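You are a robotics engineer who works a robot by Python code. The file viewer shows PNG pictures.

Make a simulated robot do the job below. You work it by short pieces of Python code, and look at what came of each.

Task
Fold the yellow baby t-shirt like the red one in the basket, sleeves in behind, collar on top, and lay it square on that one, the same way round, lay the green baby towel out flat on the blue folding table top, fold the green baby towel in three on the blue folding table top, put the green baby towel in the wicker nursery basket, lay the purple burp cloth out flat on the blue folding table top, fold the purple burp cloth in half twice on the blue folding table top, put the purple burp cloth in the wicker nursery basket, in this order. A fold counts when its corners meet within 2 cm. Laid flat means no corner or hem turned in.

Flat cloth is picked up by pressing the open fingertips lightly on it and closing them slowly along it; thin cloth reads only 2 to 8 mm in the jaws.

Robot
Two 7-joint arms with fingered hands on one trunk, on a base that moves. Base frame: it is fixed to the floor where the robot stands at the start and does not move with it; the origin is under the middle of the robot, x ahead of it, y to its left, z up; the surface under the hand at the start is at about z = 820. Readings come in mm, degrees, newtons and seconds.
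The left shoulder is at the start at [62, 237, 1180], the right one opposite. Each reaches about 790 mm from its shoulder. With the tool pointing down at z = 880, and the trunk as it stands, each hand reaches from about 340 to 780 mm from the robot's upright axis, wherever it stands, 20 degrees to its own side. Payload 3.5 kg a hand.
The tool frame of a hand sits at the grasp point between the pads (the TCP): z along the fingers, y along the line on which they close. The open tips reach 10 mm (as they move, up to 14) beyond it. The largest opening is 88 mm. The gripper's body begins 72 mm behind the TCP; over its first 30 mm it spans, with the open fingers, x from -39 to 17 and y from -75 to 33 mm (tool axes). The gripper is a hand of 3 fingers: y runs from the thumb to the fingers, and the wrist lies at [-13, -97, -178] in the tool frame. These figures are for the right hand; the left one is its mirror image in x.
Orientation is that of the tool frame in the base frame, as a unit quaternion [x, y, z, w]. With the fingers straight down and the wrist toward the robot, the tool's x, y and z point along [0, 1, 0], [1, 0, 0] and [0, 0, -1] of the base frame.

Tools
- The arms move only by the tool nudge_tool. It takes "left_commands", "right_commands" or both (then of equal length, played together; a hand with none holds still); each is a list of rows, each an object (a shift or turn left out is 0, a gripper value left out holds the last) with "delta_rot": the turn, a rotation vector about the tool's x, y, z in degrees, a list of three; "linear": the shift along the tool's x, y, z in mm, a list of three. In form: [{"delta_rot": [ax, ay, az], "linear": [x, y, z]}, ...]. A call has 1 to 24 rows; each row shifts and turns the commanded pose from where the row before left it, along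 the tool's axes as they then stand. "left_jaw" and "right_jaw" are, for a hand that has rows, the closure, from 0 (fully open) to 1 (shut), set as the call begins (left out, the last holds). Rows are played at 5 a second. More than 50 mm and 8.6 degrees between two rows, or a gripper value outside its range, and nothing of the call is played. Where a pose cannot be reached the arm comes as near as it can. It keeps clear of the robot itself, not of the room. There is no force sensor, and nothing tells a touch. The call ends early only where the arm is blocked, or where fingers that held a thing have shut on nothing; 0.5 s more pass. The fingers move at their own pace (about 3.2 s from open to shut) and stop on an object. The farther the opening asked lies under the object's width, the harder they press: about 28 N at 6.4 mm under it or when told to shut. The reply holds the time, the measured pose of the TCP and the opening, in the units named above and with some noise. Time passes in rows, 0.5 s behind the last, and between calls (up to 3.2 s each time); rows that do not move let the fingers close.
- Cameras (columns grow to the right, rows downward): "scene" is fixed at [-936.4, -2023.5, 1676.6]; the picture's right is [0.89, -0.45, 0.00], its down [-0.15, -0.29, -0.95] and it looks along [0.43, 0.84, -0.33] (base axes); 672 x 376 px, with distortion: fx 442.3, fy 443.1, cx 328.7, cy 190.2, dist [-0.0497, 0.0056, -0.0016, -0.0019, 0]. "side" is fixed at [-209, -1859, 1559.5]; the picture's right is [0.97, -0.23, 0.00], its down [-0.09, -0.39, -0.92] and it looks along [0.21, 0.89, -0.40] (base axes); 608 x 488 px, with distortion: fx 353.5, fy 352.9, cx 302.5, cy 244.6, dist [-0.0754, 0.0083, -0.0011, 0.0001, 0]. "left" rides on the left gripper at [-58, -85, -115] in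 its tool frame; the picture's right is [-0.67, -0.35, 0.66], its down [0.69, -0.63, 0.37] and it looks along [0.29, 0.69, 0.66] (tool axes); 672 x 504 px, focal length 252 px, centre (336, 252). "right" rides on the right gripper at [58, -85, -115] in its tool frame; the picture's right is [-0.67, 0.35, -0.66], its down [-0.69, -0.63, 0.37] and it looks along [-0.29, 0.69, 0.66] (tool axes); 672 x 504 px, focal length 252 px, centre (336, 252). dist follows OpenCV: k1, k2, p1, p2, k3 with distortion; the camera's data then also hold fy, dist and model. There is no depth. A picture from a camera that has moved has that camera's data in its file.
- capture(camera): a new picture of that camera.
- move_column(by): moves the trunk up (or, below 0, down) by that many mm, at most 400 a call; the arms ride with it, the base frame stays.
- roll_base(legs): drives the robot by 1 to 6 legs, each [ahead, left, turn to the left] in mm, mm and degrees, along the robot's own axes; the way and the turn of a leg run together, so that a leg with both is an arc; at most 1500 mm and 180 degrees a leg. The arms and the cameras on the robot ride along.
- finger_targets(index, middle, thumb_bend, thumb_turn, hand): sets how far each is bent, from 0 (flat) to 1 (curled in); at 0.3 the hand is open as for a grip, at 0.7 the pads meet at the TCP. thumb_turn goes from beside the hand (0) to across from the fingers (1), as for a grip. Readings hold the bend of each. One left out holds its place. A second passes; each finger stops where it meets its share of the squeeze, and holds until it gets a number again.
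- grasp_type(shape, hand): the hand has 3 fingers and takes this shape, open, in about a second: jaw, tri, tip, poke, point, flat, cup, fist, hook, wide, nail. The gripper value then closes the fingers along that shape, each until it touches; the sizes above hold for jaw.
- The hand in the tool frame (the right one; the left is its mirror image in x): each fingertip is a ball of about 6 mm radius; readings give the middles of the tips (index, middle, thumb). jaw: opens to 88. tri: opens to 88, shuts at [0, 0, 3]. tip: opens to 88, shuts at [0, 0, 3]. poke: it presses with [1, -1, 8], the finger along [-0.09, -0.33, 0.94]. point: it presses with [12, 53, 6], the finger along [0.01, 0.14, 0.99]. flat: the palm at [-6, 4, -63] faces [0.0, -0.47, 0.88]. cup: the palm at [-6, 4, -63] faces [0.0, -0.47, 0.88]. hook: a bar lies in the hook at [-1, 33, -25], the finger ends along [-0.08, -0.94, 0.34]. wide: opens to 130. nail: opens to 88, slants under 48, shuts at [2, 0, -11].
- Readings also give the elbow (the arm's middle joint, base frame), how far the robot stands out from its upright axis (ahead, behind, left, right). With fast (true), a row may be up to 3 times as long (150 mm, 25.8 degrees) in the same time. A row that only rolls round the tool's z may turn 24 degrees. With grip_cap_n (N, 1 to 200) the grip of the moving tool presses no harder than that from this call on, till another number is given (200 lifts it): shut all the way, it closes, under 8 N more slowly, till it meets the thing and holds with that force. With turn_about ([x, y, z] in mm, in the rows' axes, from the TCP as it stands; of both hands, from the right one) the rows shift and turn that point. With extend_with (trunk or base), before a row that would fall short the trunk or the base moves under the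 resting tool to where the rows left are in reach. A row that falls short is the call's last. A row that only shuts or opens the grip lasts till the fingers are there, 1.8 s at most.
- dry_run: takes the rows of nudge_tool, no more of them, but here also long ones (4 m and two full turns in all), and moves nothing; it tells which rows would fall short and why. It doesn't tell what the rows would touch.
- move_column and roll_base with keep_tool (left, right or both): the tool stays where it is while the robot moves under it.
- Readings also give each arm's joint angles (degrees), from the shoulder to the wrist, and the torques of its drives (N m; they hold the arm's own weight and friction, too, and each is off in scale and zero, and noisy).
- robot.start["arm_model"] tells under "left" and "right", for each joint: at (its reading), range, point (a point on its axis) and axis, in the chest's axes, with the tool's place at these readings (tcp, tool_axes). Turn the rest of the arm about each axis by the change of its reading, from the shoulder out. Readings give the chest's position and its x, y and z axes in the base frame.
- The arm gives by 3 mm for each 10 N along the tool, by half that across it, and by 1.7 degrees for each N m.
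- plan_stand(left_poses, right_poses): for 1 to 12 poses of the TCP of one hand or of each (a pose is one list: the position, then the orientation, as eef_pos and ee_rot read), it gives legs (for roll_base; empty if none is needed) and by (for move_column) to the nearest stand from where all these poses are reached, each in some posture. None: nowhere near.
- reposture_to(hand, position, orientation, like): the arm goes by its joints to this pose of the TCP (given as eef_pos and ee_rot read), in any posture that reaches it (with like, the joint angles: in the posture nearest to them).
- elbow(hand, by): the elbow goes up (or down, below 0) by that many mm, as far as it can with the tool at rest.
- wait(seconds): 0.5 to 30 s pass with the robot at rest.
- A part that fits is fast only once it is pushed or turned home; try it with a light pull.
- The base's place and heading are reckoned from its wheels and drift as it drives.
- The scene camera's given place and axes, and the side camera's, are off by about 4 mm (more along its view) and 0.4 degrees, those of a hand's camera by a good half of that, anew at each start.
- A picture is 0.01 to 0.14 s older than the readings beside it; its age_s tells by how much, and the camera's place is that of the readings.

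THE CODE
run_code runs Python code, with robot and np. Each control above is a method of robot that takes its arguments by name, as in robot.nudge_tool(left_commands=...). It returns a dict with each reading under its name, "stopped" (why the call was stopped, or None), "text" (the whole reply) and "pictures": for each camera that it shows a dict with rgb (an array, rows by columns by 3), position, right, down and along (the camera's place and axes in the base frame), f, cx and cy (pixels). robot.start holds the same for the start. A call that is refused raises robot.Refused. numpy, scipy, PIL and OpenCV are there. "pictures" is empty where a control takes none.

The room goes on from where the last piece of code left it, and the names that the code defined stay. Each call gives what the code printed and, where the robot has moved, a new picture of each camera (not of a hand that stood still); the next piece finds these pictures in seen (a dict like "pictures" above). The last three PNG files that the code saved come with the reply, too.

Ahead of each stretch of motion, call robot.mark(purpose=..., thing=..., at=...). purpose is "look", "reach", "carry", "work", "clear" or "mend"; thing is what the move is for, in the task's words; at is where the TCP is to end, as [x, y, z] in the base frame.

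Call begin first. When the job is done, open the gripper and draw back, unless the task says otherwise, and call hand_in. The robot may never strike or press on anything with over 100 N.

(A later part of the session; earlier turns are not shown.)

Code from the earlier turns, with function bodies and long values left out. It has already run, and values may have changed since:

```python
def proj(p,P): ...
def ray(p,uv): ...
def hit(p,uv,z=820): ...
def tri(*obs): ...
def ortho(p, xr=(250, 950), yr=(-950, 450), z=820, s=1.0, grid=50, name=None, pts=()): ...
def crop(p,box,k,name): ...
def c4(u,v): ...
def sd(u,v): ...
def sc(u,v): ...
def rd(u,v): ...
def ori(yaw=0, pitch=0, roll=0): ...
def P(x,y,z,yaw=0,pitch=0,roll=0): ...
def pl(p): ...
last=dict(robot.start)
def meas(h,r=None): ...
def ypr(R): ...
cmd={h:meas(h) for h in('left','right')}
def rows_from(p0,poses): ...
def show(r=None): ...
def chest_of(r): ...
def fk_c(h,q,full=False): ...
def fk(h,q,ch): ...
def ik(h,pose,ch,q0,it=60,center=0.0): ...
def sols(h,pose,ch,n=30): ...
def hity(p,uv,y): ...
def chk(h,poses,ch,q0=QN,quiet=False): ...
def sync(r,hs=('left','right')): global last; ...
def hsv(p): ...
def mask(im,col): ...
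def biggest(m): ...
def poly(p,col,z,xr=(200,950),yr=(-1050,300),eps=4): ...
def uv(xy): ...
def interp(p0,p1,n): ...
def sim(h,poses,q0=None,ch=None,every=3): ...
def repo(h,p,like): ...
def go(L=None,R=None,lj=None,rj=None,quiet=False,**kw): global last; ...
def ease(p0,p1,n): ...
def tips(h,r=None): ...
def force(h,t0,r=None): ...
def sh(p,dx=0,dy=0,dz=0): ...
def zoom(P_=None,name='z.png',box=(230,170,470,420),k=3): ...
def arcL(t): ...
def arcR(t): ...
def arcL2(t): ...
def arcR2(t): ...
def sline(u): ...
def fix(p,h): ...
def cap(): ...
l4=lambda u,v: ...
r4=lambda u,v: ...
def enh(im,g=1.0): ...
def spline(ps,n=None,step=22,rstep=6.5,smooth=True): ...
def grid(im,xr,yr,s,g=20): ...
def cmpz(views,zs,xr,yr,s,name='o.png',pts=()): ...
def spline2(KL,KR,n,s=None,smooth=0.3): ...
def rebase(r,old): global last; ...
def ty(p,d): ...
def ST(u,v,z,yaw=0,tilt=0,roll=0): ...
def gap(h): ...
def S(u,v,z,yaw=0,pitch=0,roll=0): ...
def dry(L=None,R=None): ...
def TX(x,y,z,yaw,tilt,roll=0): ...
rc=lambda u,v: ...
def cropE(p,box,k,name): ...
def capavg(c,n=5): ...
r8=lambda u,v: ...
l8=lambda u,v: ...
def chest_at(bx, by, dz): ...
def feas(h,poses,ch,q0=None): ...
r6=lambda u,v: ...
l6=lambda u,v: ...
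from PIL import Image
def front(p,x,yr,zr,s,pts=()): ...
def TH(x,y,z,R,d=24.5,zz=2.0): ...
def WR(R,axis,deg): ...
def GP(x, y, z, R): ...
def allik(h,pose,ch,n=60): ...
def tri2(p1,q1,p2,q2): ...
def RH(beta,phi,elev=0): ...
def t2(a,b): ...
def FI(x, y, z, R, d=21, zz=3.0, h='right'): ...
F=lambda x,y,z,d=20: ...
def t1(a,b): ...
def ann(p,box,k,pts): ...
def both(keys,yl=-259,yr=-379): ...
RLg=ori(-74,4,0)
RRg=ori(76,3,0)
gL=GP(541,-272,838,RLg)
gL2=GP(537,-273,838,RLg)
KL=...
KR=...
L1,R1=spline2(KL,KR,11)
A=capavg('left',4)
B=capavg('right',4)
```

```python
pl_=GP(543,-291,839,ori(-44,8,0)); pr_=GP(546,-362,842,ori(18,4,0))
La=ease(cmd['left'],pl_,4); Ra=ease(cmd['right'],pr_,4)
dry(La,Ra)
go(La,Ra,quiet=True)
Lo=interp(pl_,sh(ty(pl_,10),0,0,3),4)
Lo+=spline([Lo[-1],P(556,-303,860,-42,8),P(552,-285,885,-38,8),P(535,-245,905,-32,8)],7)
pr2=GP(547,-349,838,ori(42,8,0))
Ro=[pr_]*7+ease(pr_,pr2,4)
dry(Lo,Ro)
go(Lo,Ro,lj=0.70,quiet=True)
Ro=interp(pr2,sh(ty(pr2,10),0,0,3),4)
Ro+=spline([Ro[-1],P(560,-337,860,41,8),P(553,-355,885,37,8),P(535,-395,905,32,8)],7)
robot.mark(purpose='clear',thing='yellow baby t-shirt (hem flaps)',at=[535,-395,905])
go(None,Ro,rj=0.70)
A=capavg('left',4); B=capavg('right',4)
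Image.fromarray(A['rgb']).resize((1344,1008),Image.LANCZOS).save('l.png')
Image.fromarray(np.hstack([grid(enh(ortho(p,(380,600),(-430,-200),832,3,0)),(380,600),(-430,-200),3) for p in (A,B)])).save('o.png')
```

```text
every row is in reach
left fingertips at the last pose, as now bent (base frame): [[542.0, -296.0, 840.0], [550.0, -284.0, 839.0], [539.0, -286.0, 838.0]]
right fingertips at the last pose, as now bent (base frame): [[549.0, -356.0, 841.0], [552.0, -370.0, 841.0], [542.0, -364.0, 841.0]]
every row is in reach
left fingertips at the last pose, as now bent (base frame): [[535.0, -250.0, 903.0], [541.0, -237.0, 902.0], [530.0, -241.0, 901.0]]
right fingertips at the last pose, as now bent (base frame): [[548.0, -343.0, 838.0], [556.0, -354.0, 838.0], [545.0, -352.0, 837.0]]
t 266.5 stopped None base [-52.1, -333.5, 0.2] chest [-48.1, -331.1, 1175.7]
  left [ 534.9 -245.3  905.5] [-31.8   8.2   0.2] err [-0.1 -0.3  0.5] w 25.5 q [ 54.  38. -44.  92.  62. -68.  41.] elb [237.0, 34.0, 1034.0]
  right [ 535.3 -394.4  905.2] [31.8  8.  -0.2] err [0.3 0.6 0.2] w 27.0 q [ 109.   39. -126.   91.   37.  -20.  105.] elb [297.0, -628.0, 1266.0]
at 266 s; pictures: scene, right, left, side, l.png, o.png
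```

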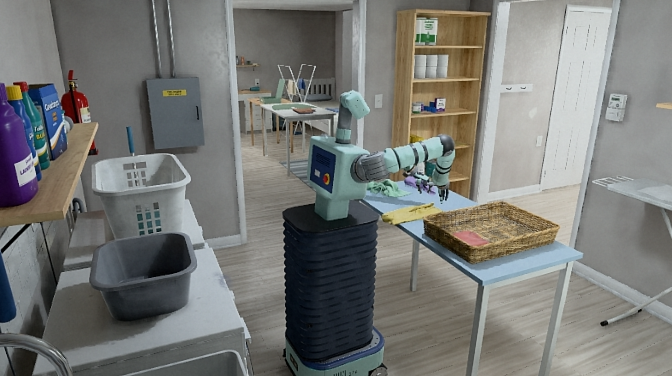

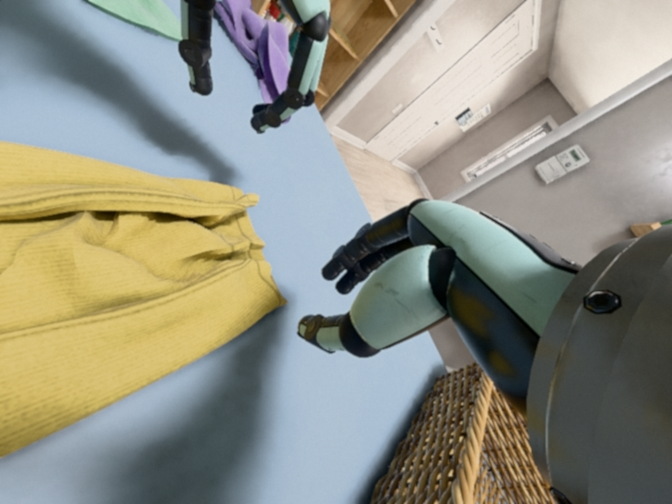

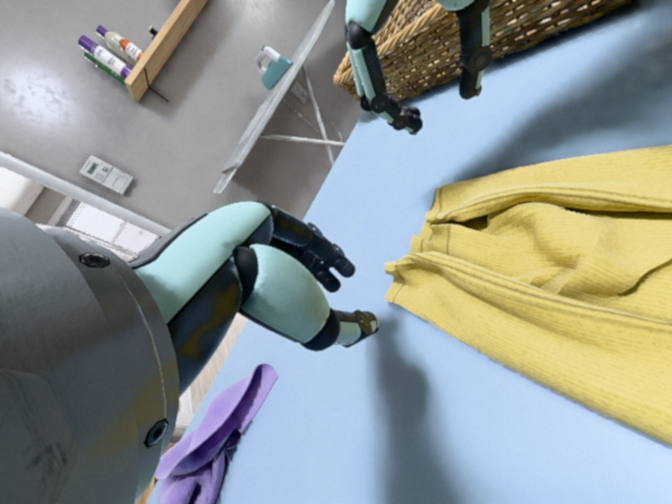

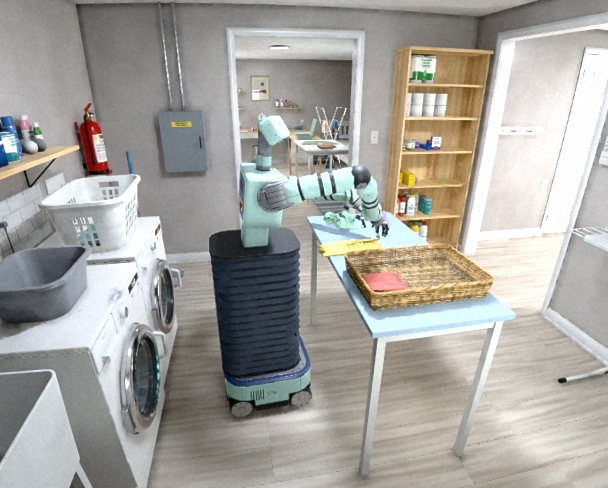

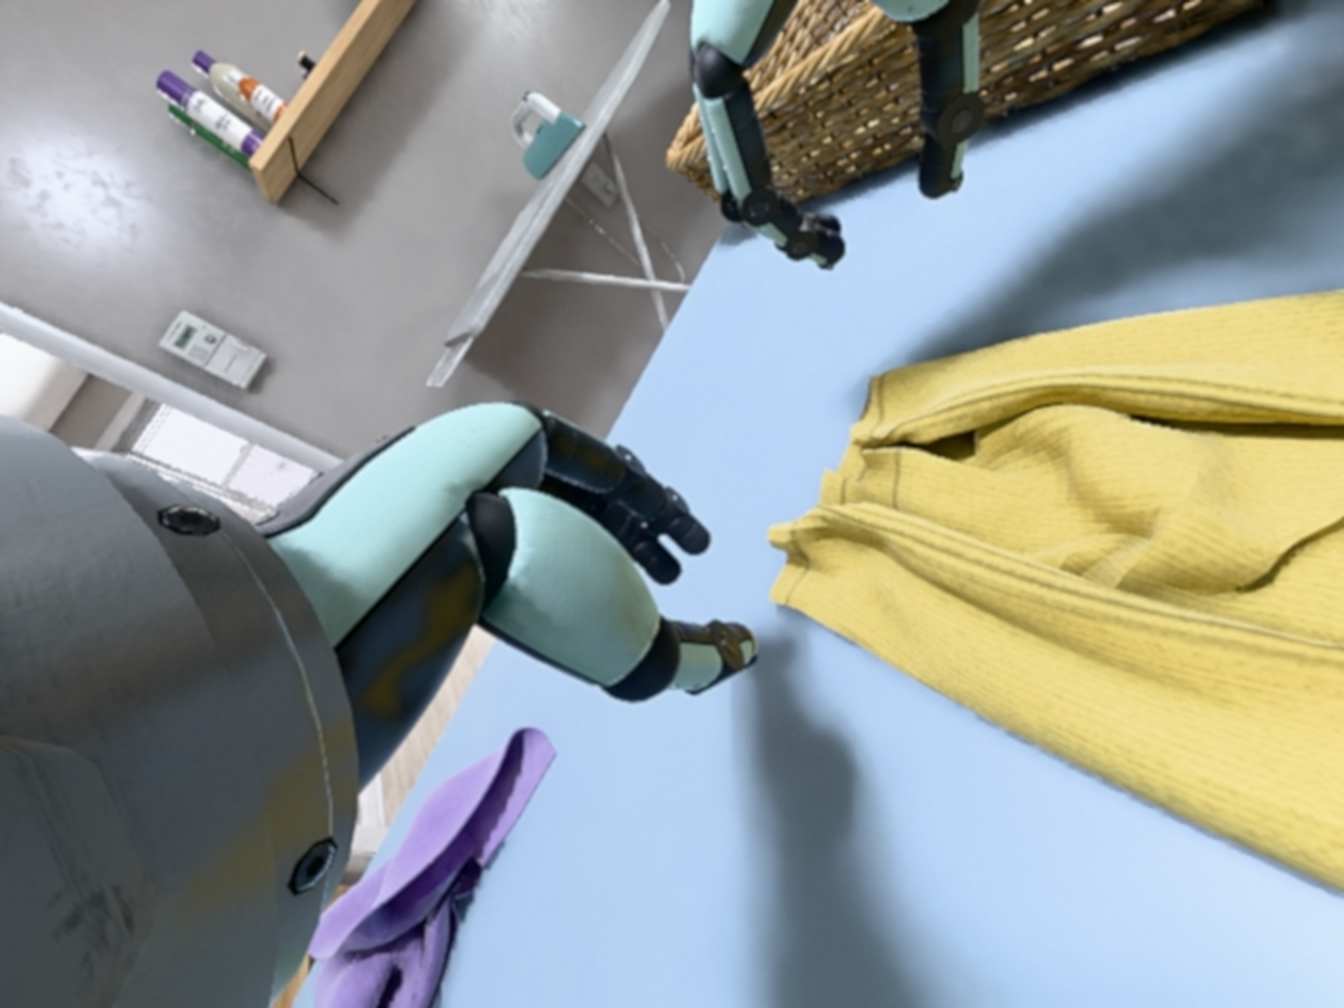

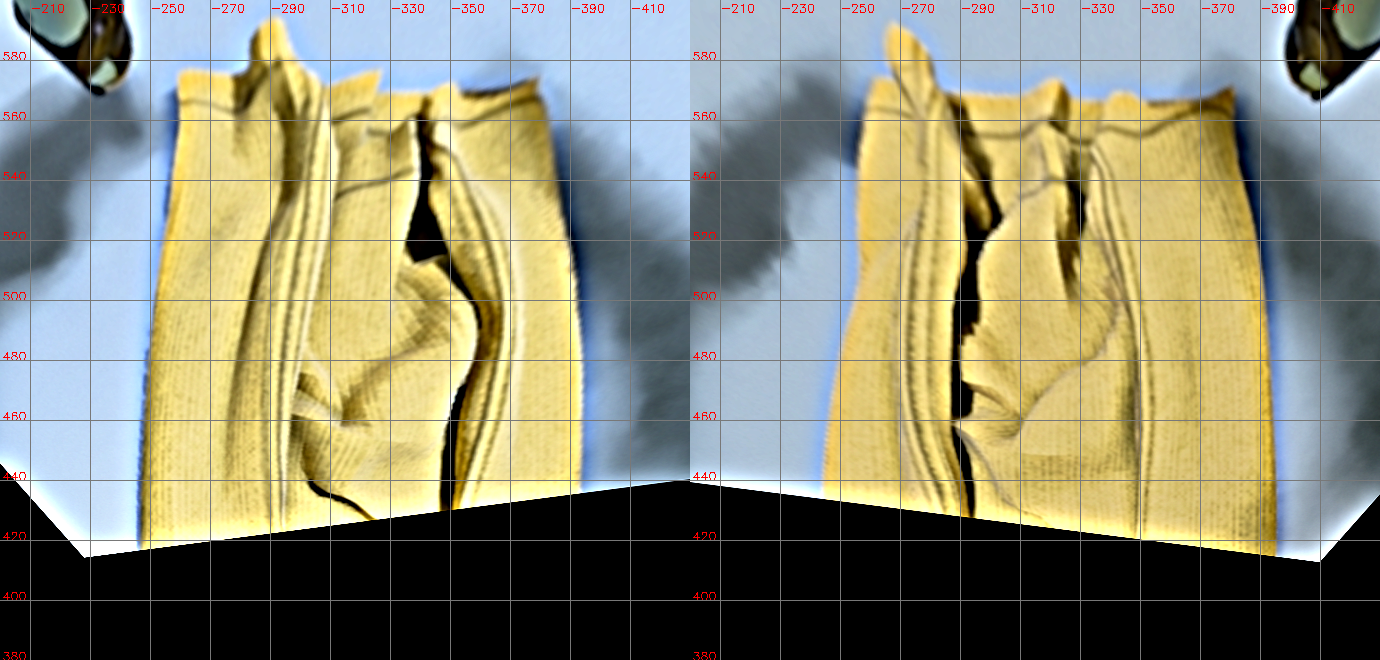

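```python
robot.mark(purpose='reach',thing='yellow baby t-shirt (shoulders)',at=[225,-320,850])
r=robot.roll_base(legs=[[-135,0,0]]); rebase(r,last)
KL=[cmd['left'],P(320,-243,905,-32,18),P(262,-243,892,-32,30)]
KR=[cmd['right'],P(320,-396,905,32,18),P(258,-396,892,32,30)]
L1,R1=spline2(KL,KR,7)
dry(L1,R1)
go(L1,R1,lj=0.55,rj=0.55)
A=capavg('left',4); B=capavg('right',4)
Image.fromarray(A['rgb']).resize((1344,1008),Image.LANCZOS).save('l.png')
Image.fromarray(B['rgb']).resize((1344,1008),Image.LANCZOS).save('r.png')
Image.fromarray(np.hstack([grid(enh(ortho(p,(220,440),(-430,-200),826,3,0)),(220,440),(-430,-200),3) for p in (A,B)])).save('o.png')
```

```text
every row is in reach
left fingertips at the last pose, as now bent (base frame): [[275.0, -258.0, 898.0], [282.0, -245.0, 899.0], [248.0, -235.0, 880.0]]
right fingertips at the last pose, as now bent (base frame): [[271.0, -381.0, 899.0], [278.0, -393.0, 899.0], [245.0, -403.0, 879.0]]
t 270.2 stopped None base [-188.8, -333.4, 0.4] chest [-183.3, -332.0, 1176.5]
  left [ 261.2 -243.7  892.4] [-31.6  30.   -0. ] err [-0.8 -0.7  0.4] w 38.8 q [ 20.  42. -38. 127.  21. -53.  52.] elb [-46.0, 88.0, 949.0]
  right [ 258.  -395.1  892.6] [31.9 30.  -0.3] err [0.  0.9 0.6] w 39.5 q [  80.   55. -107.  128.   -1.  -69.  131.] elb [124.0, -738.0, 1155.0]
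at 270 s; pictures: scene, right, left, side, l.png, r.png, o.png
```

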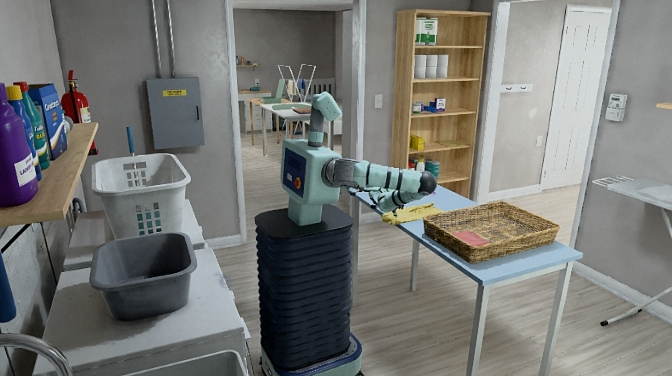

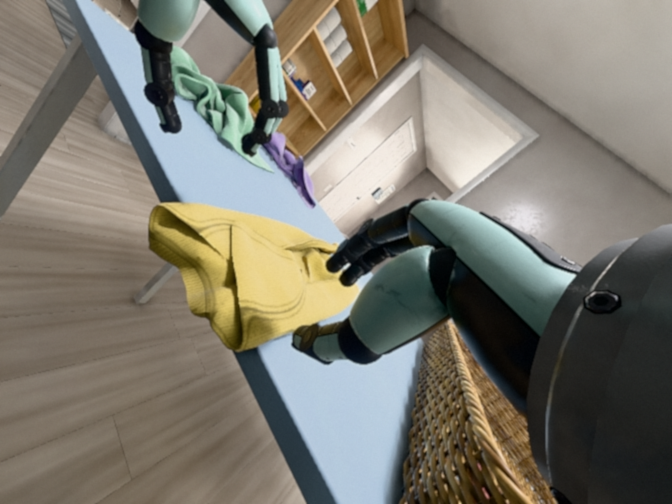

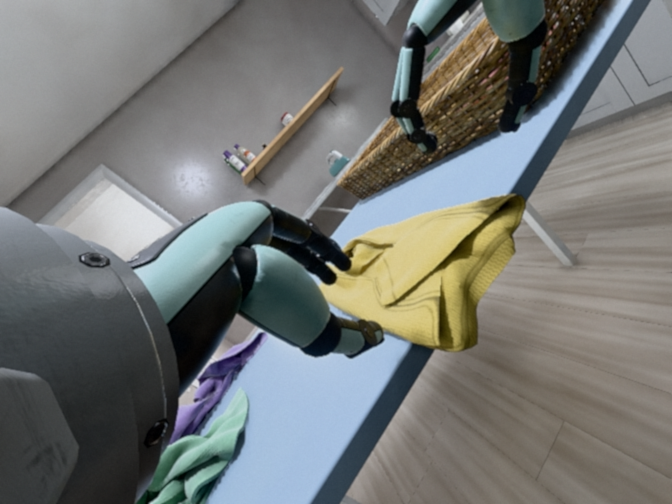

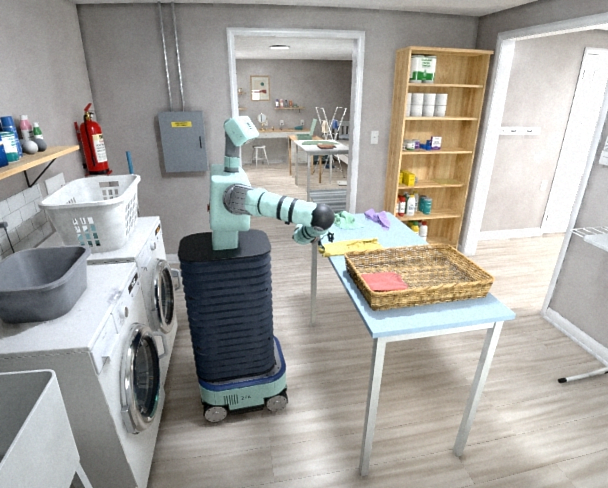

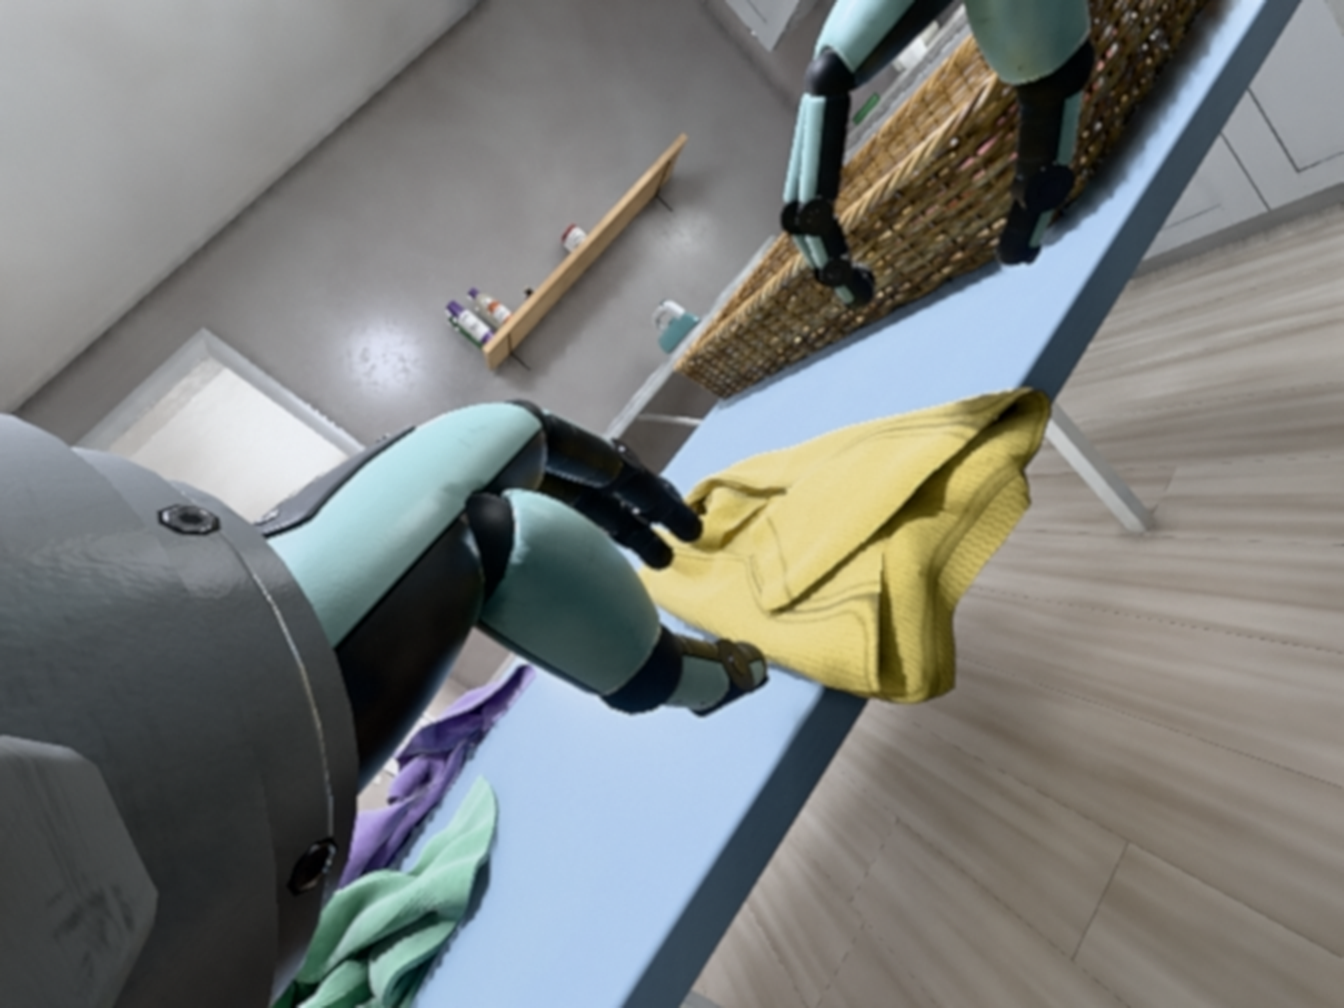

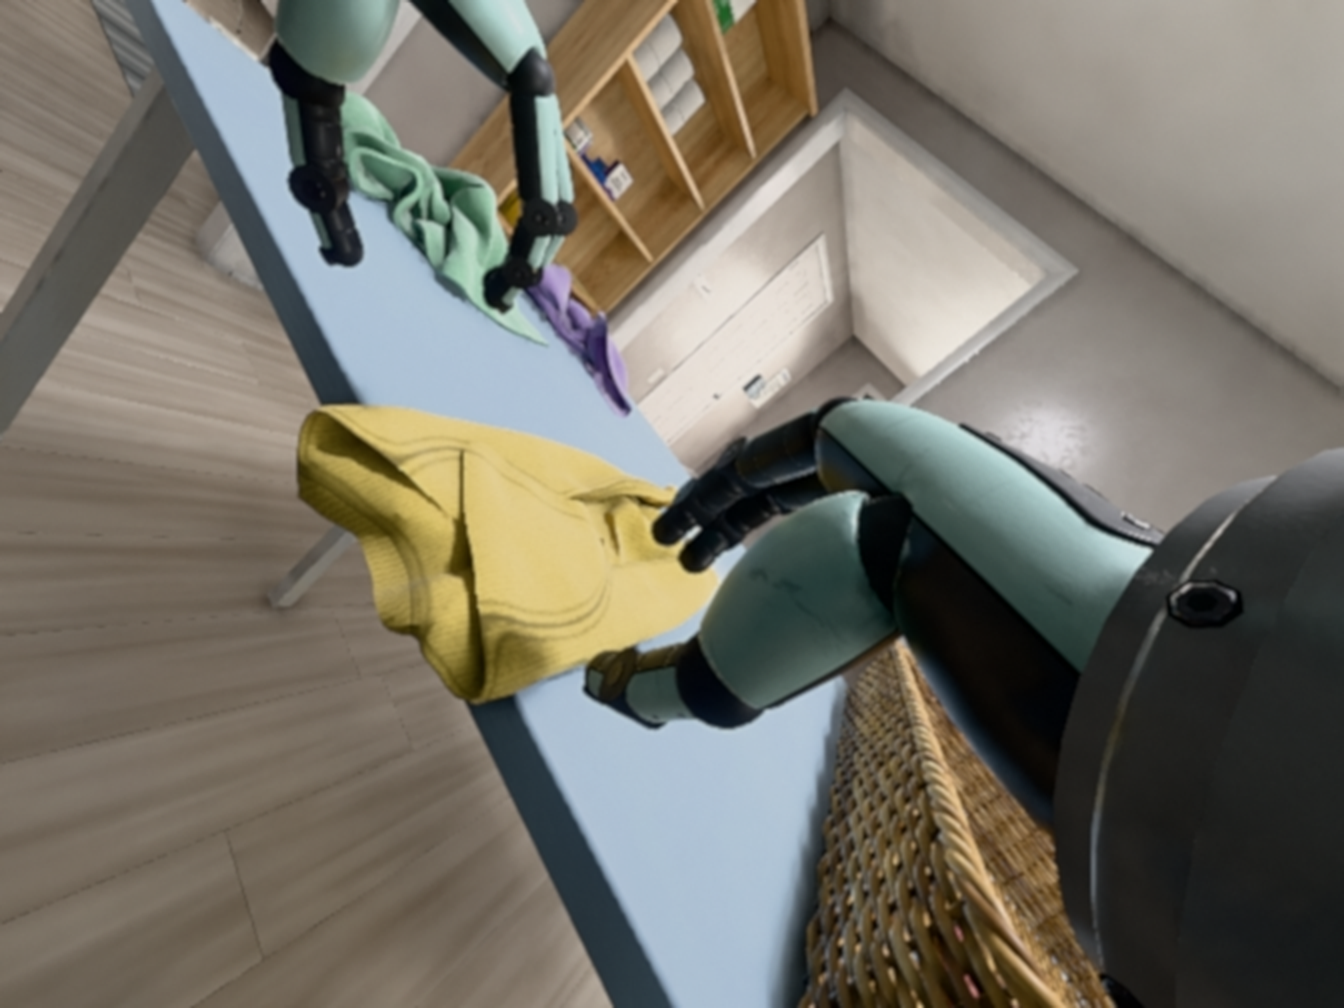

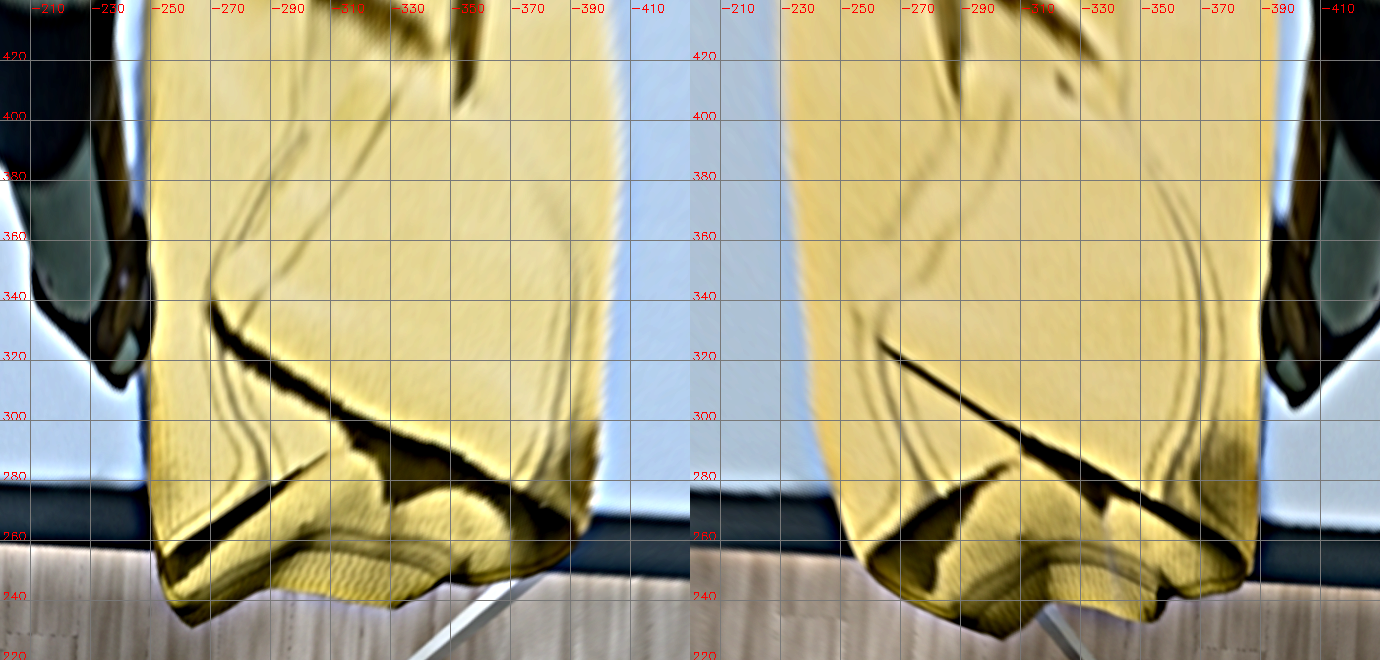

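```python
RLg=ori(-28,48,0); RRg=ori(28,48,0)
FL=lambda x,y,z,R=None,d=30: FI(x,y,z,R or RLg,d,h='left')
FR=lambda x,y,z,R=None,d=30: FI(x,y,z,R or RRg,d,h='right')
KL=[cmd['left'],FL(268,-258,872,ori(-30,41,0)),FL(284,-264,850),FL(303,-267,841),FL(304,-267,832)]
KR=[cmd['right'],FR(263,-381,872,ori(30,41,0)),FR(279,-376,850),FR(298,-373,841),FR(299,-373,832)]
L1,R1=spline2(KL,KR,10)
L1+=ease(L1[-1],FL(285,-267,831.6),5); R1+=ease(R1[-1],FR(280,-373,831.6),5)
sim('left',L1,every=5); sim('right',R1,every=5); dry(L1,R1)
for p in L1[:10]: print((p[0]+p[1].apply([0,-31,2])).round(0),end=' ')
```

```text
left [ 248.5 -249.7  845.8] [-29.4  43.3   0. ] q [  4.  30. -35. 117. -12. -25.  48.] e 0 a 0 elb [-129.   45.  903.]
   left [ 283.4 -258.3  811.7] [-28.  48.   0.] q [  5.  19. -30. 102. -24.  -9.  45.] e 0 a 0 elb [-128.   -4.  883.]
   left [ 264.4 -258.3  811.3] [-28.  48.   0.] q [  1.  19. -30. 105. -25.  -9.  44.] e 0 a 0 elb [-147.   -4.  883.]
   right [ 243.5 -389.6  845.8] [29.4 43.3 -0. ] q [  63.   48. -107.  118.  -23.  -81.  142.] e 0 a 0 elb [ 101. -732. 1071.]
   right [ 278.4 -381.7  811.7] [28. 48. -0.] q [  60.   42. -106.  103.  -31.  -79.  149.] e 0 a 0 elb [ 102. -707. 1042.]
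   right [ 259.4 -381.7  811.3] [28. 48. -0.] q [  58.   42. -106.  106.  -31.  -82.  148.] e 0 a 0 elb [  96. -711. 1036.]
every row is in reach
left fingertips at the last pose, as now bent (base frame): [[279.0, -273.0, 827.0], [286.0, -259.0, 828.0], [250.0, -251.0, 789.0]]
right fingertips at the last pose, as now bent (base frame): [[274.0, -367.0, 828.0], [281.0, -380.0, 828.0], [246.0, -389.0, 789.0]]
[ 234. -230.  866.] [ 229. -232.  856.] [ 227. -234.  845.] [ 226. -236.  834.] [ 230. -239.  823.] [ 239. -243.  812.] [ 248. -247.  804.] [ 259. -249.  800.] [ 266. -249.  796.] [ 266. -249.  787.]
at 270 s; pictures: scene, side
```

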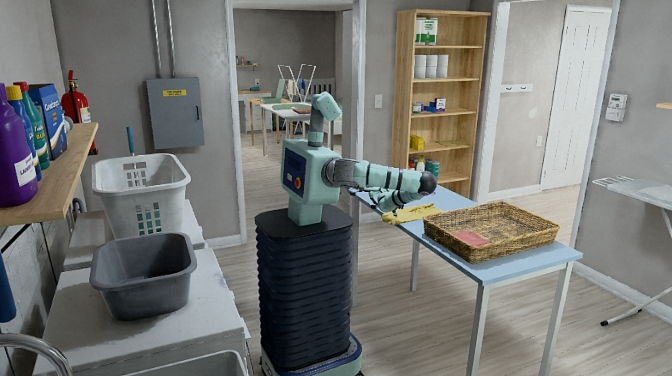

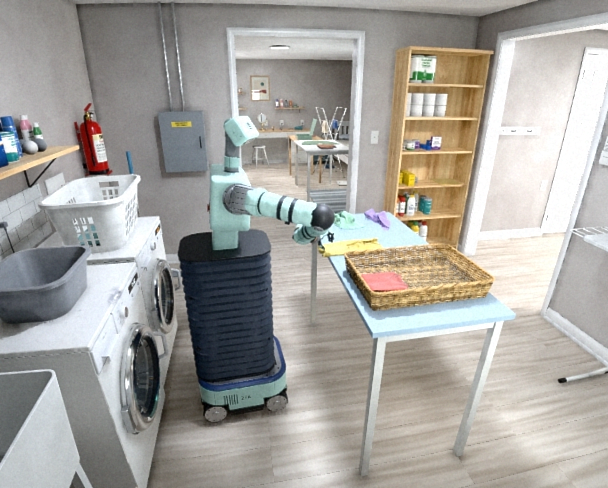

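```python
go(L1,R1,lj=0.45,rj=0.45)
print(tips('left').round(1),tips('right').round(1))
A=capavg('left',6); B=capavg('right',6)
Image.fromarray(np.vstack([front(A,245,(-420,-225),(775,860),6.5),front(B,245,(-420,-225),(775,860),6.5)])).save('f.png')
print(A['position'],B['position'])
```

```text
t 273.4 stopped None base [-188.8, -333.4, 0.4] chest [-183.7, -332.1, 1176.8]
  left [ 264.3 -259.6  811.2] [-28.1  48.1   0.4] err [-0.1 -1.3 -0.1] w 47.0 q [  1.  19. -30. 106. -25.  -9.  42.] elb [-150.0, -7.0, 883.0]
  right [ 260.  -381.4  811.3] [28.  48.1 -0.2] err [ 0.6  0.3 -0. ] w 46.8 q [  58.   42. -105.  107.  -31.  -82.  147.] elb [95.0, -713.0, 1034.0]
[[ 282.2 -274.9  831.5]
 [ 287.9 -261.5  831.3]
 [ 246.8 -251.1  787. ]] [[ 277.5 -366.8  832.1]
 [ 283.6 -378.5  832.1]
 [ 244.1 -390.2  787.8]]
[ 111.7 -242.1  824.9] [ 106.9 -396.3  823.7]
at 274 s; pictures: scene, right, left, side, f.png
```

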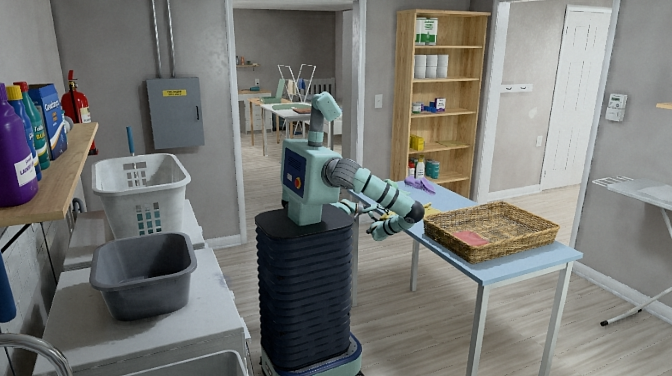

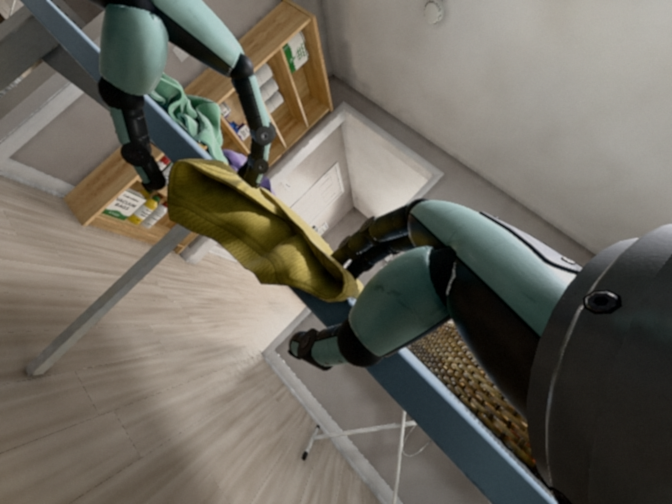

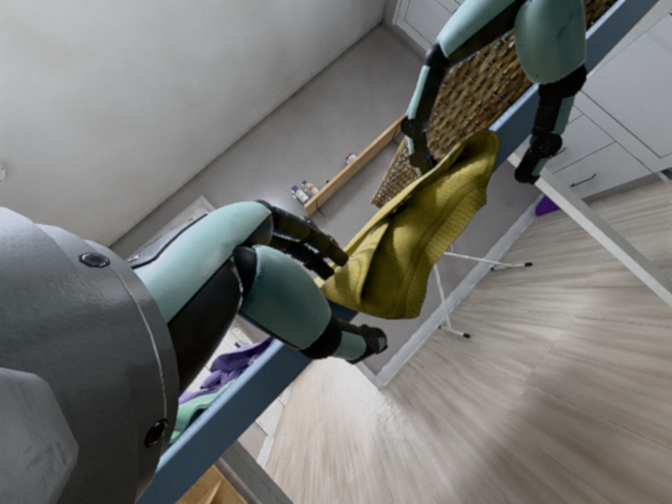

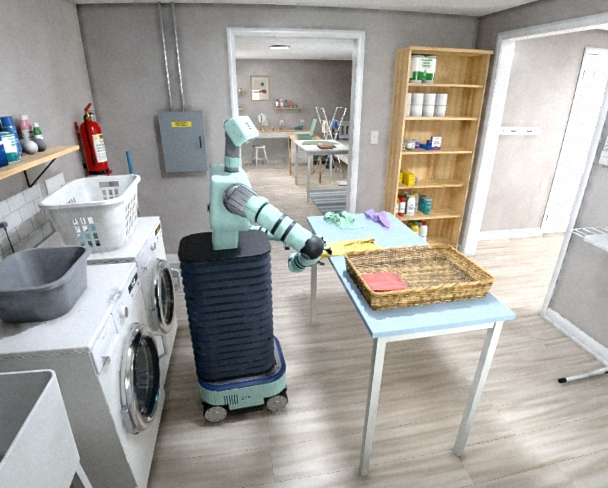

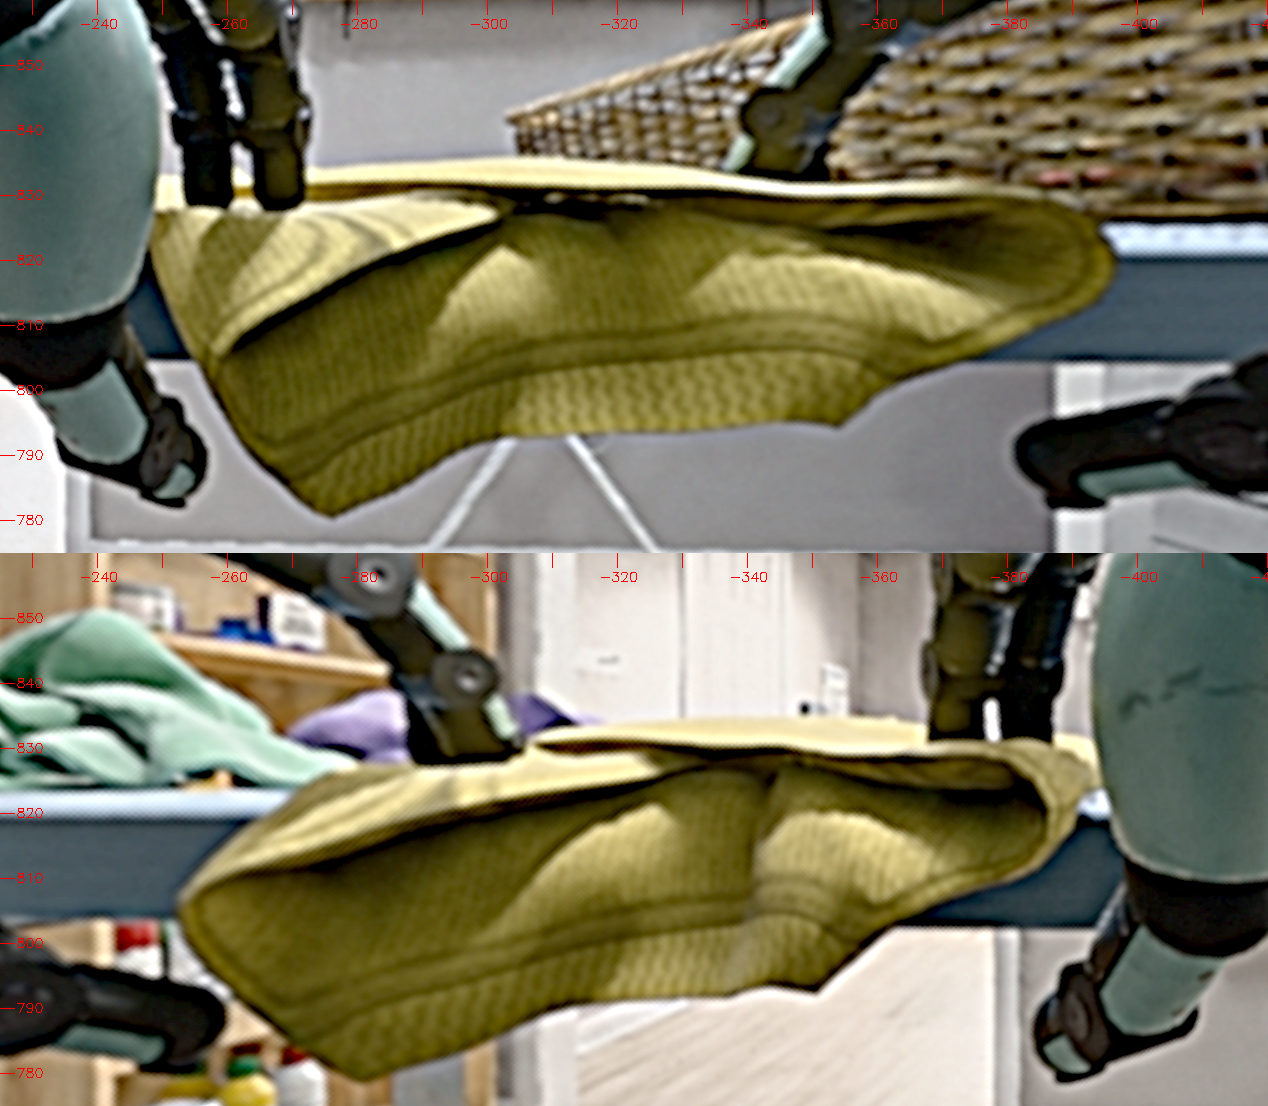

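```python
import inspect
A=capavg('left',4); B=capavg('right',4)
S=capavg('side',4); C=capavg('scene',4)
Image.fromarray(A['rgb']).resize((1344,1008),Image.LANCZOS).save('a.png')
Image.fromarray(B['rgb']).resize((1344,1008),Image.LANCZOS).save('b.png')
cropE(S,(280,120,520,280),5,'s.png')
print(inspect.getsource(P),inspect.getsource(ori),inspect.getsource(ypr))
show()
print(tips('left').round(0),tips('right').round(0))
```

```text
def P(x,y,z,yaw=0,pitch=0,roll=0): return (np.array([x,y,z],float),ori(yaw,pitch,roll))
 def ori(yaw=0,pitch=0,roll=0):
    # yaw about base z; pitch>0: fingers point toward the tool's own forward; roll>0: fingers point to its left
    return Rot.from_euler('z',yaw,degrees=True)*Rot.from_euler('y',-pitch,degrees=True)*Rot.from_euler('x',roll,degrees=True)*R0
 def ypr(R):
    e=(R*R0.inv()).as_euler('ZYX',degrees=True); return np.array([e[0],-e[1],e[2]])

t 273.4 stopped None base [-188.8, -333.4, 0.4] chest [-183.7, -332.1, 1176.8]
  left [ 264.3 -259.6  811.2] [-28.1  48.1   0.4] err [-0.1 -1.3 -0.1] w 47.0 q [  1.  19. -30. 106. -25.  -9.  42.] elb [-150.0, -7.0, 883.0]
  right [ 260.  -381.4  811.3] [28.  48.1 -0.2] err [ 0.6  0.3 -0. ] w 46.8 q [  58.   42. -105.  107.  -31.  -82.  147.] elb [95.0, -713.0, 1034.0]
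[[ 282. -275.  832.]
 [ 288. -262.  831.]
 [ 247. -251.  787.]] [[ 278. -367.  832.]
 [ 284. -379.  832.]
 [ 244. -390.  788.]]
at 274 s; pictures: a.png, b.png, s.png
```

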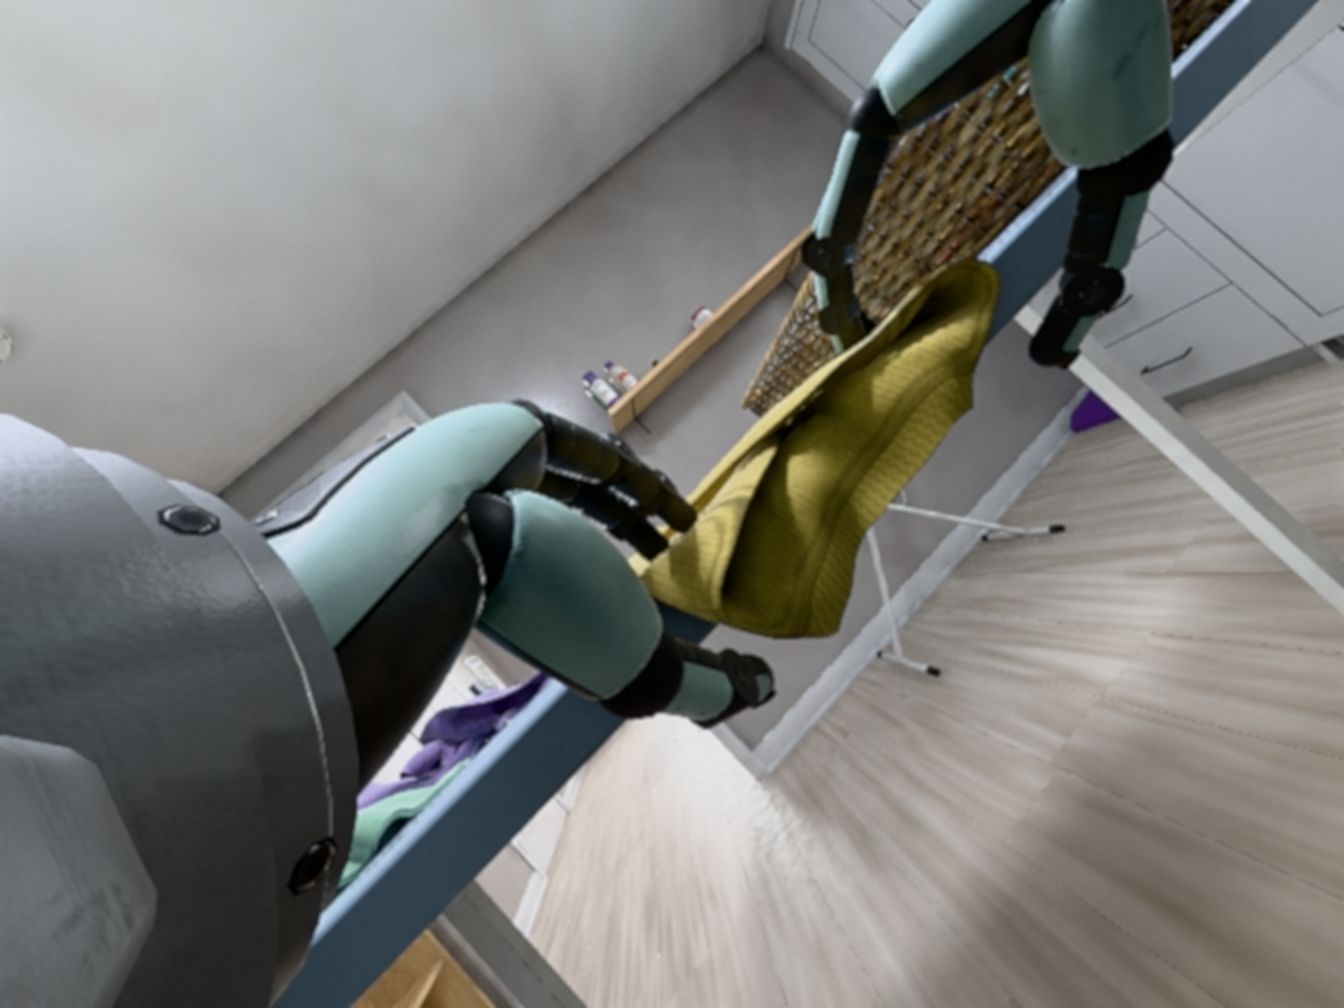

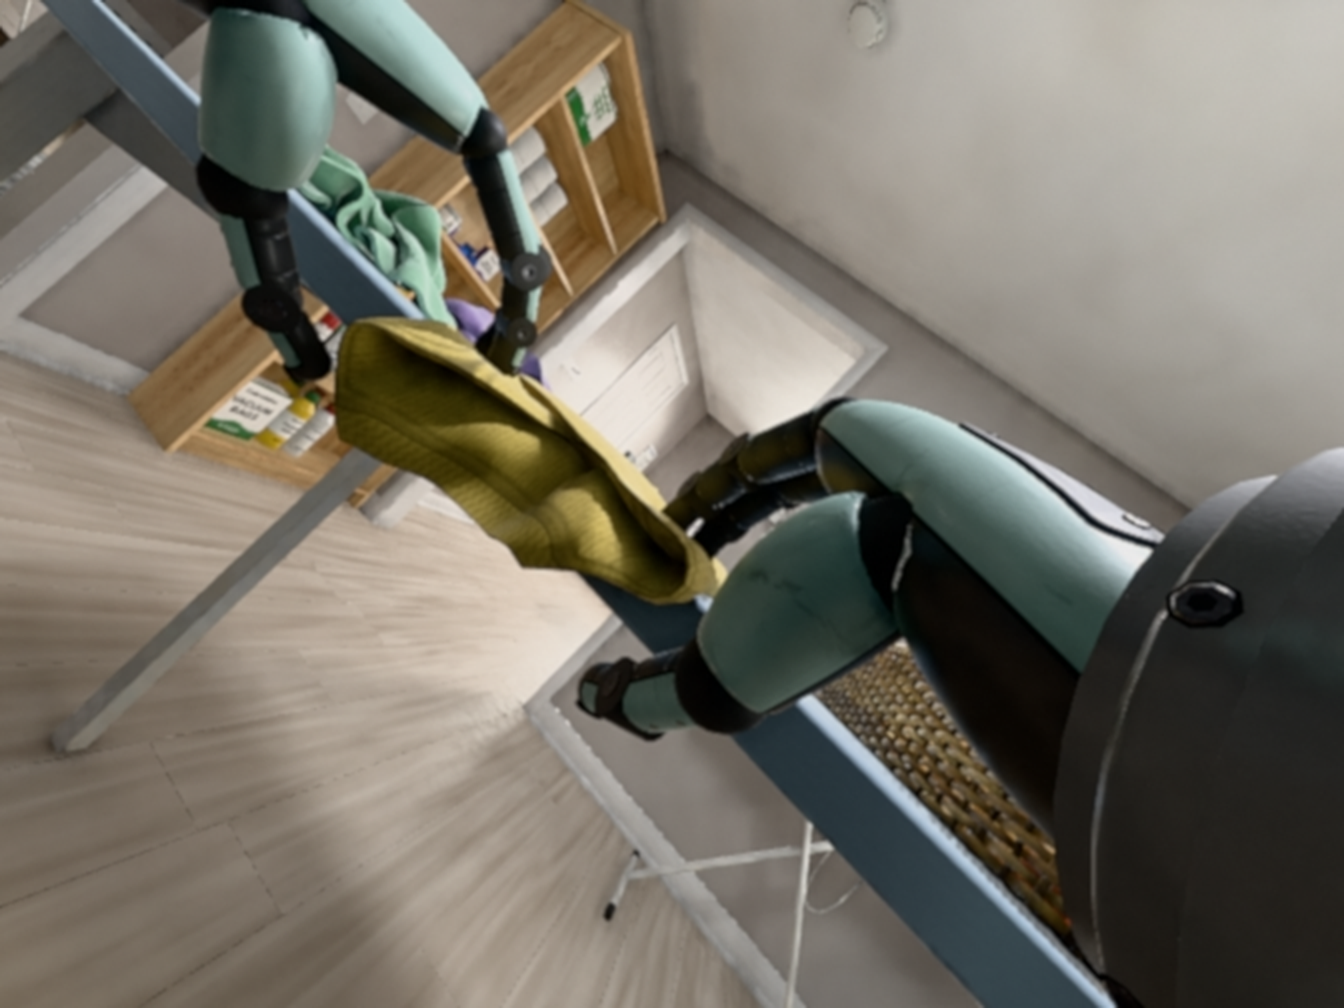

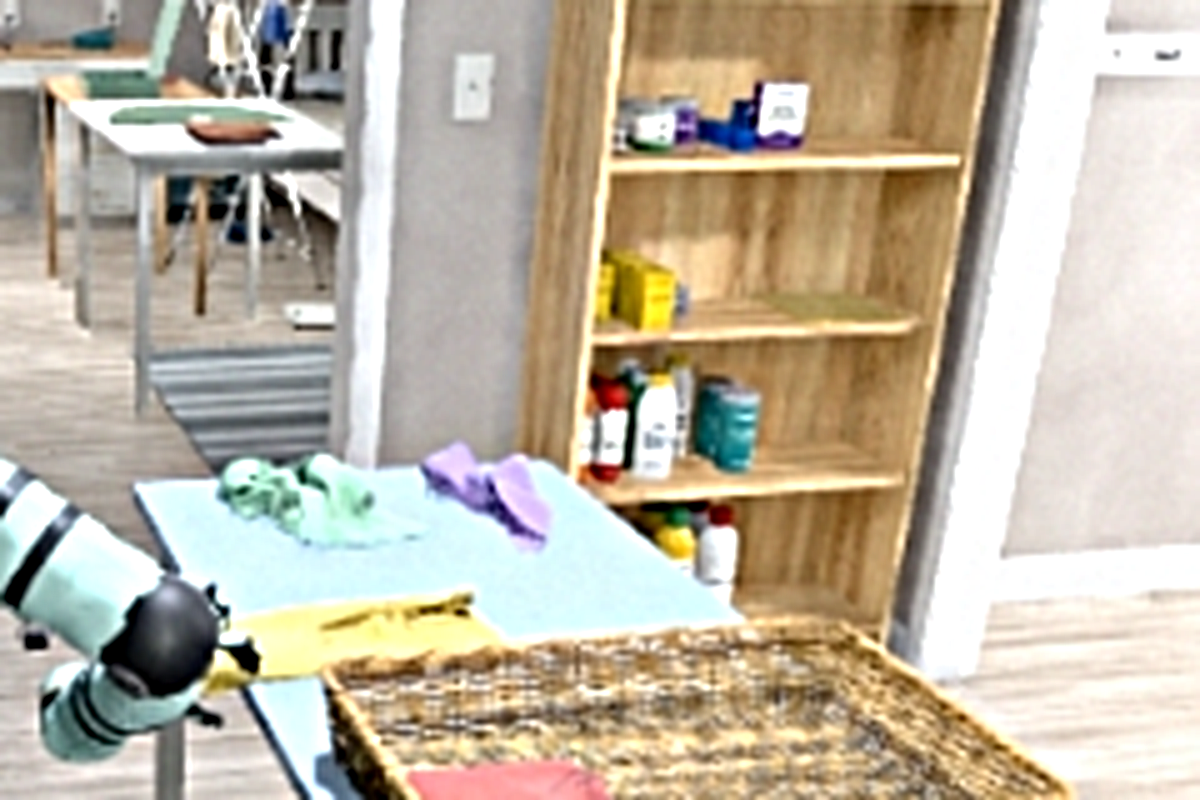

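```python
RL=ori(-28,48,0); RR=ori(28,48,0)
gL=GP(258,-269,822,RL); gR=GP(254,-375,824,RR)
def foldposes(x,z,ang,dy=0):
    return GP(x+2,-269+dy,z,WR(RL,[0,1,0],ang)),GP(x-2,-375+dy,z,WR(RR,[0,1,0],ang))
keys=[(256,823,0),(280,858,6),(335,912,22),(397,956,40)]
KL=[foldposes(*k)[0] for k in keys]; KR=[foldposes(*k)[1] for k in keys]
L1,R1=spline2(KL,KR,12)
qL=sim('left',L1); qR=sim('right',R1)
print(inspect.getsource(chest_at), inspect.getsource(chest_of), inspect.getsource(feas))
```

```text
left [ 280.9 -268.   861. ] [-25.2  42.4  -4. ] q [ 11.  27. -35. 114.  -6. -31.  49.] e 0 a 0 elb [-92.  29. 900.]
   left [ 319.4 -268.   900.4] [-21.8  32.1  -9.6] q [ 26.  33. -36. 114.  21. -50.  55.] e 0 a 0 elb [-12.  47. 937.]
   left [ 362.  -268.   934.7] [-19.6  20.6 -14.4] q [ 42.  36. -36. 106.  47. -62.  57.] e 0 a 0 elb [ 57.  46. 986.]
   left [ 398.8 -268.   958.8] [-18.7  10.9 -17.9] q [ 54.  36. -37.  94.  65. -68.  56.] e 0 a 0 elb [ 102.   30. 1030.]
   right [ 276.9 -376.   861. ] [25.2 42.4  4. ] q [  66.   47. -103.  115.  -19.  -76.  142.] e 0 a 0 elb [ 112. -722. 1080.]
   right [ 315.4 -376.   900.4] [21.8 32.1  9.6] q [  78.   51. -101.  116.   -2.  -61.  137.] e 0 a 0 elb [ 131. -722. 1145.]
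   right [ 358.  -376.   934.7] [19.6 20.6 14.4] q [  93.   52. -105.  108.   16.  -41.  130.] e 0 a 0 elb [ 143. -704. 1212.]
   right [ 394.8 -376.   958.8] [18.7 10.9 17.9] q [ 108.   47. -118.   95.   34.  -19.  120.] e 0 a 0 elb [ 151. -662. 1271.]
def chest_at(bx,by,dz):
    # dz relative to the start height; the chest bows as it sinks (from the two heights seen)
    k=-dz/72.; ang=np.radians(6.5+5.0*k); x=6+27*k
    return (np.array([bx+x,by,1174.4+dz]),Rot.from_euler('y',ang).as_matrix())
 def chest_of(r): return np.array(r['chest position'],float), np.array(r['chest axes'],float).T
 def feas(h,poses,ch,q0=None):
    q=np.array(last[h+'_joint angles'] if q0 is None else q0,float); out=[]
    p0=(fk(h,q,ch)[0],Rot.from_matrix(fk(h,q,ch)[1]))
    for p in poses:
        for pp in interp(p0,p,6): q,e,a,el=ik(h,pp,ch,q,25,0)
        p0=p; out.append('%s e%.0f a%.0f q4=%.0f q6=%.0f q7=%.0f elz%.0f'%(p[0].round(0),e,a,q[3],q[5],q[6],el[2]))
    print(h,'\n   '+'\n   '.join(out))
at 274 s; pictures: none, as the robot has not moved
```

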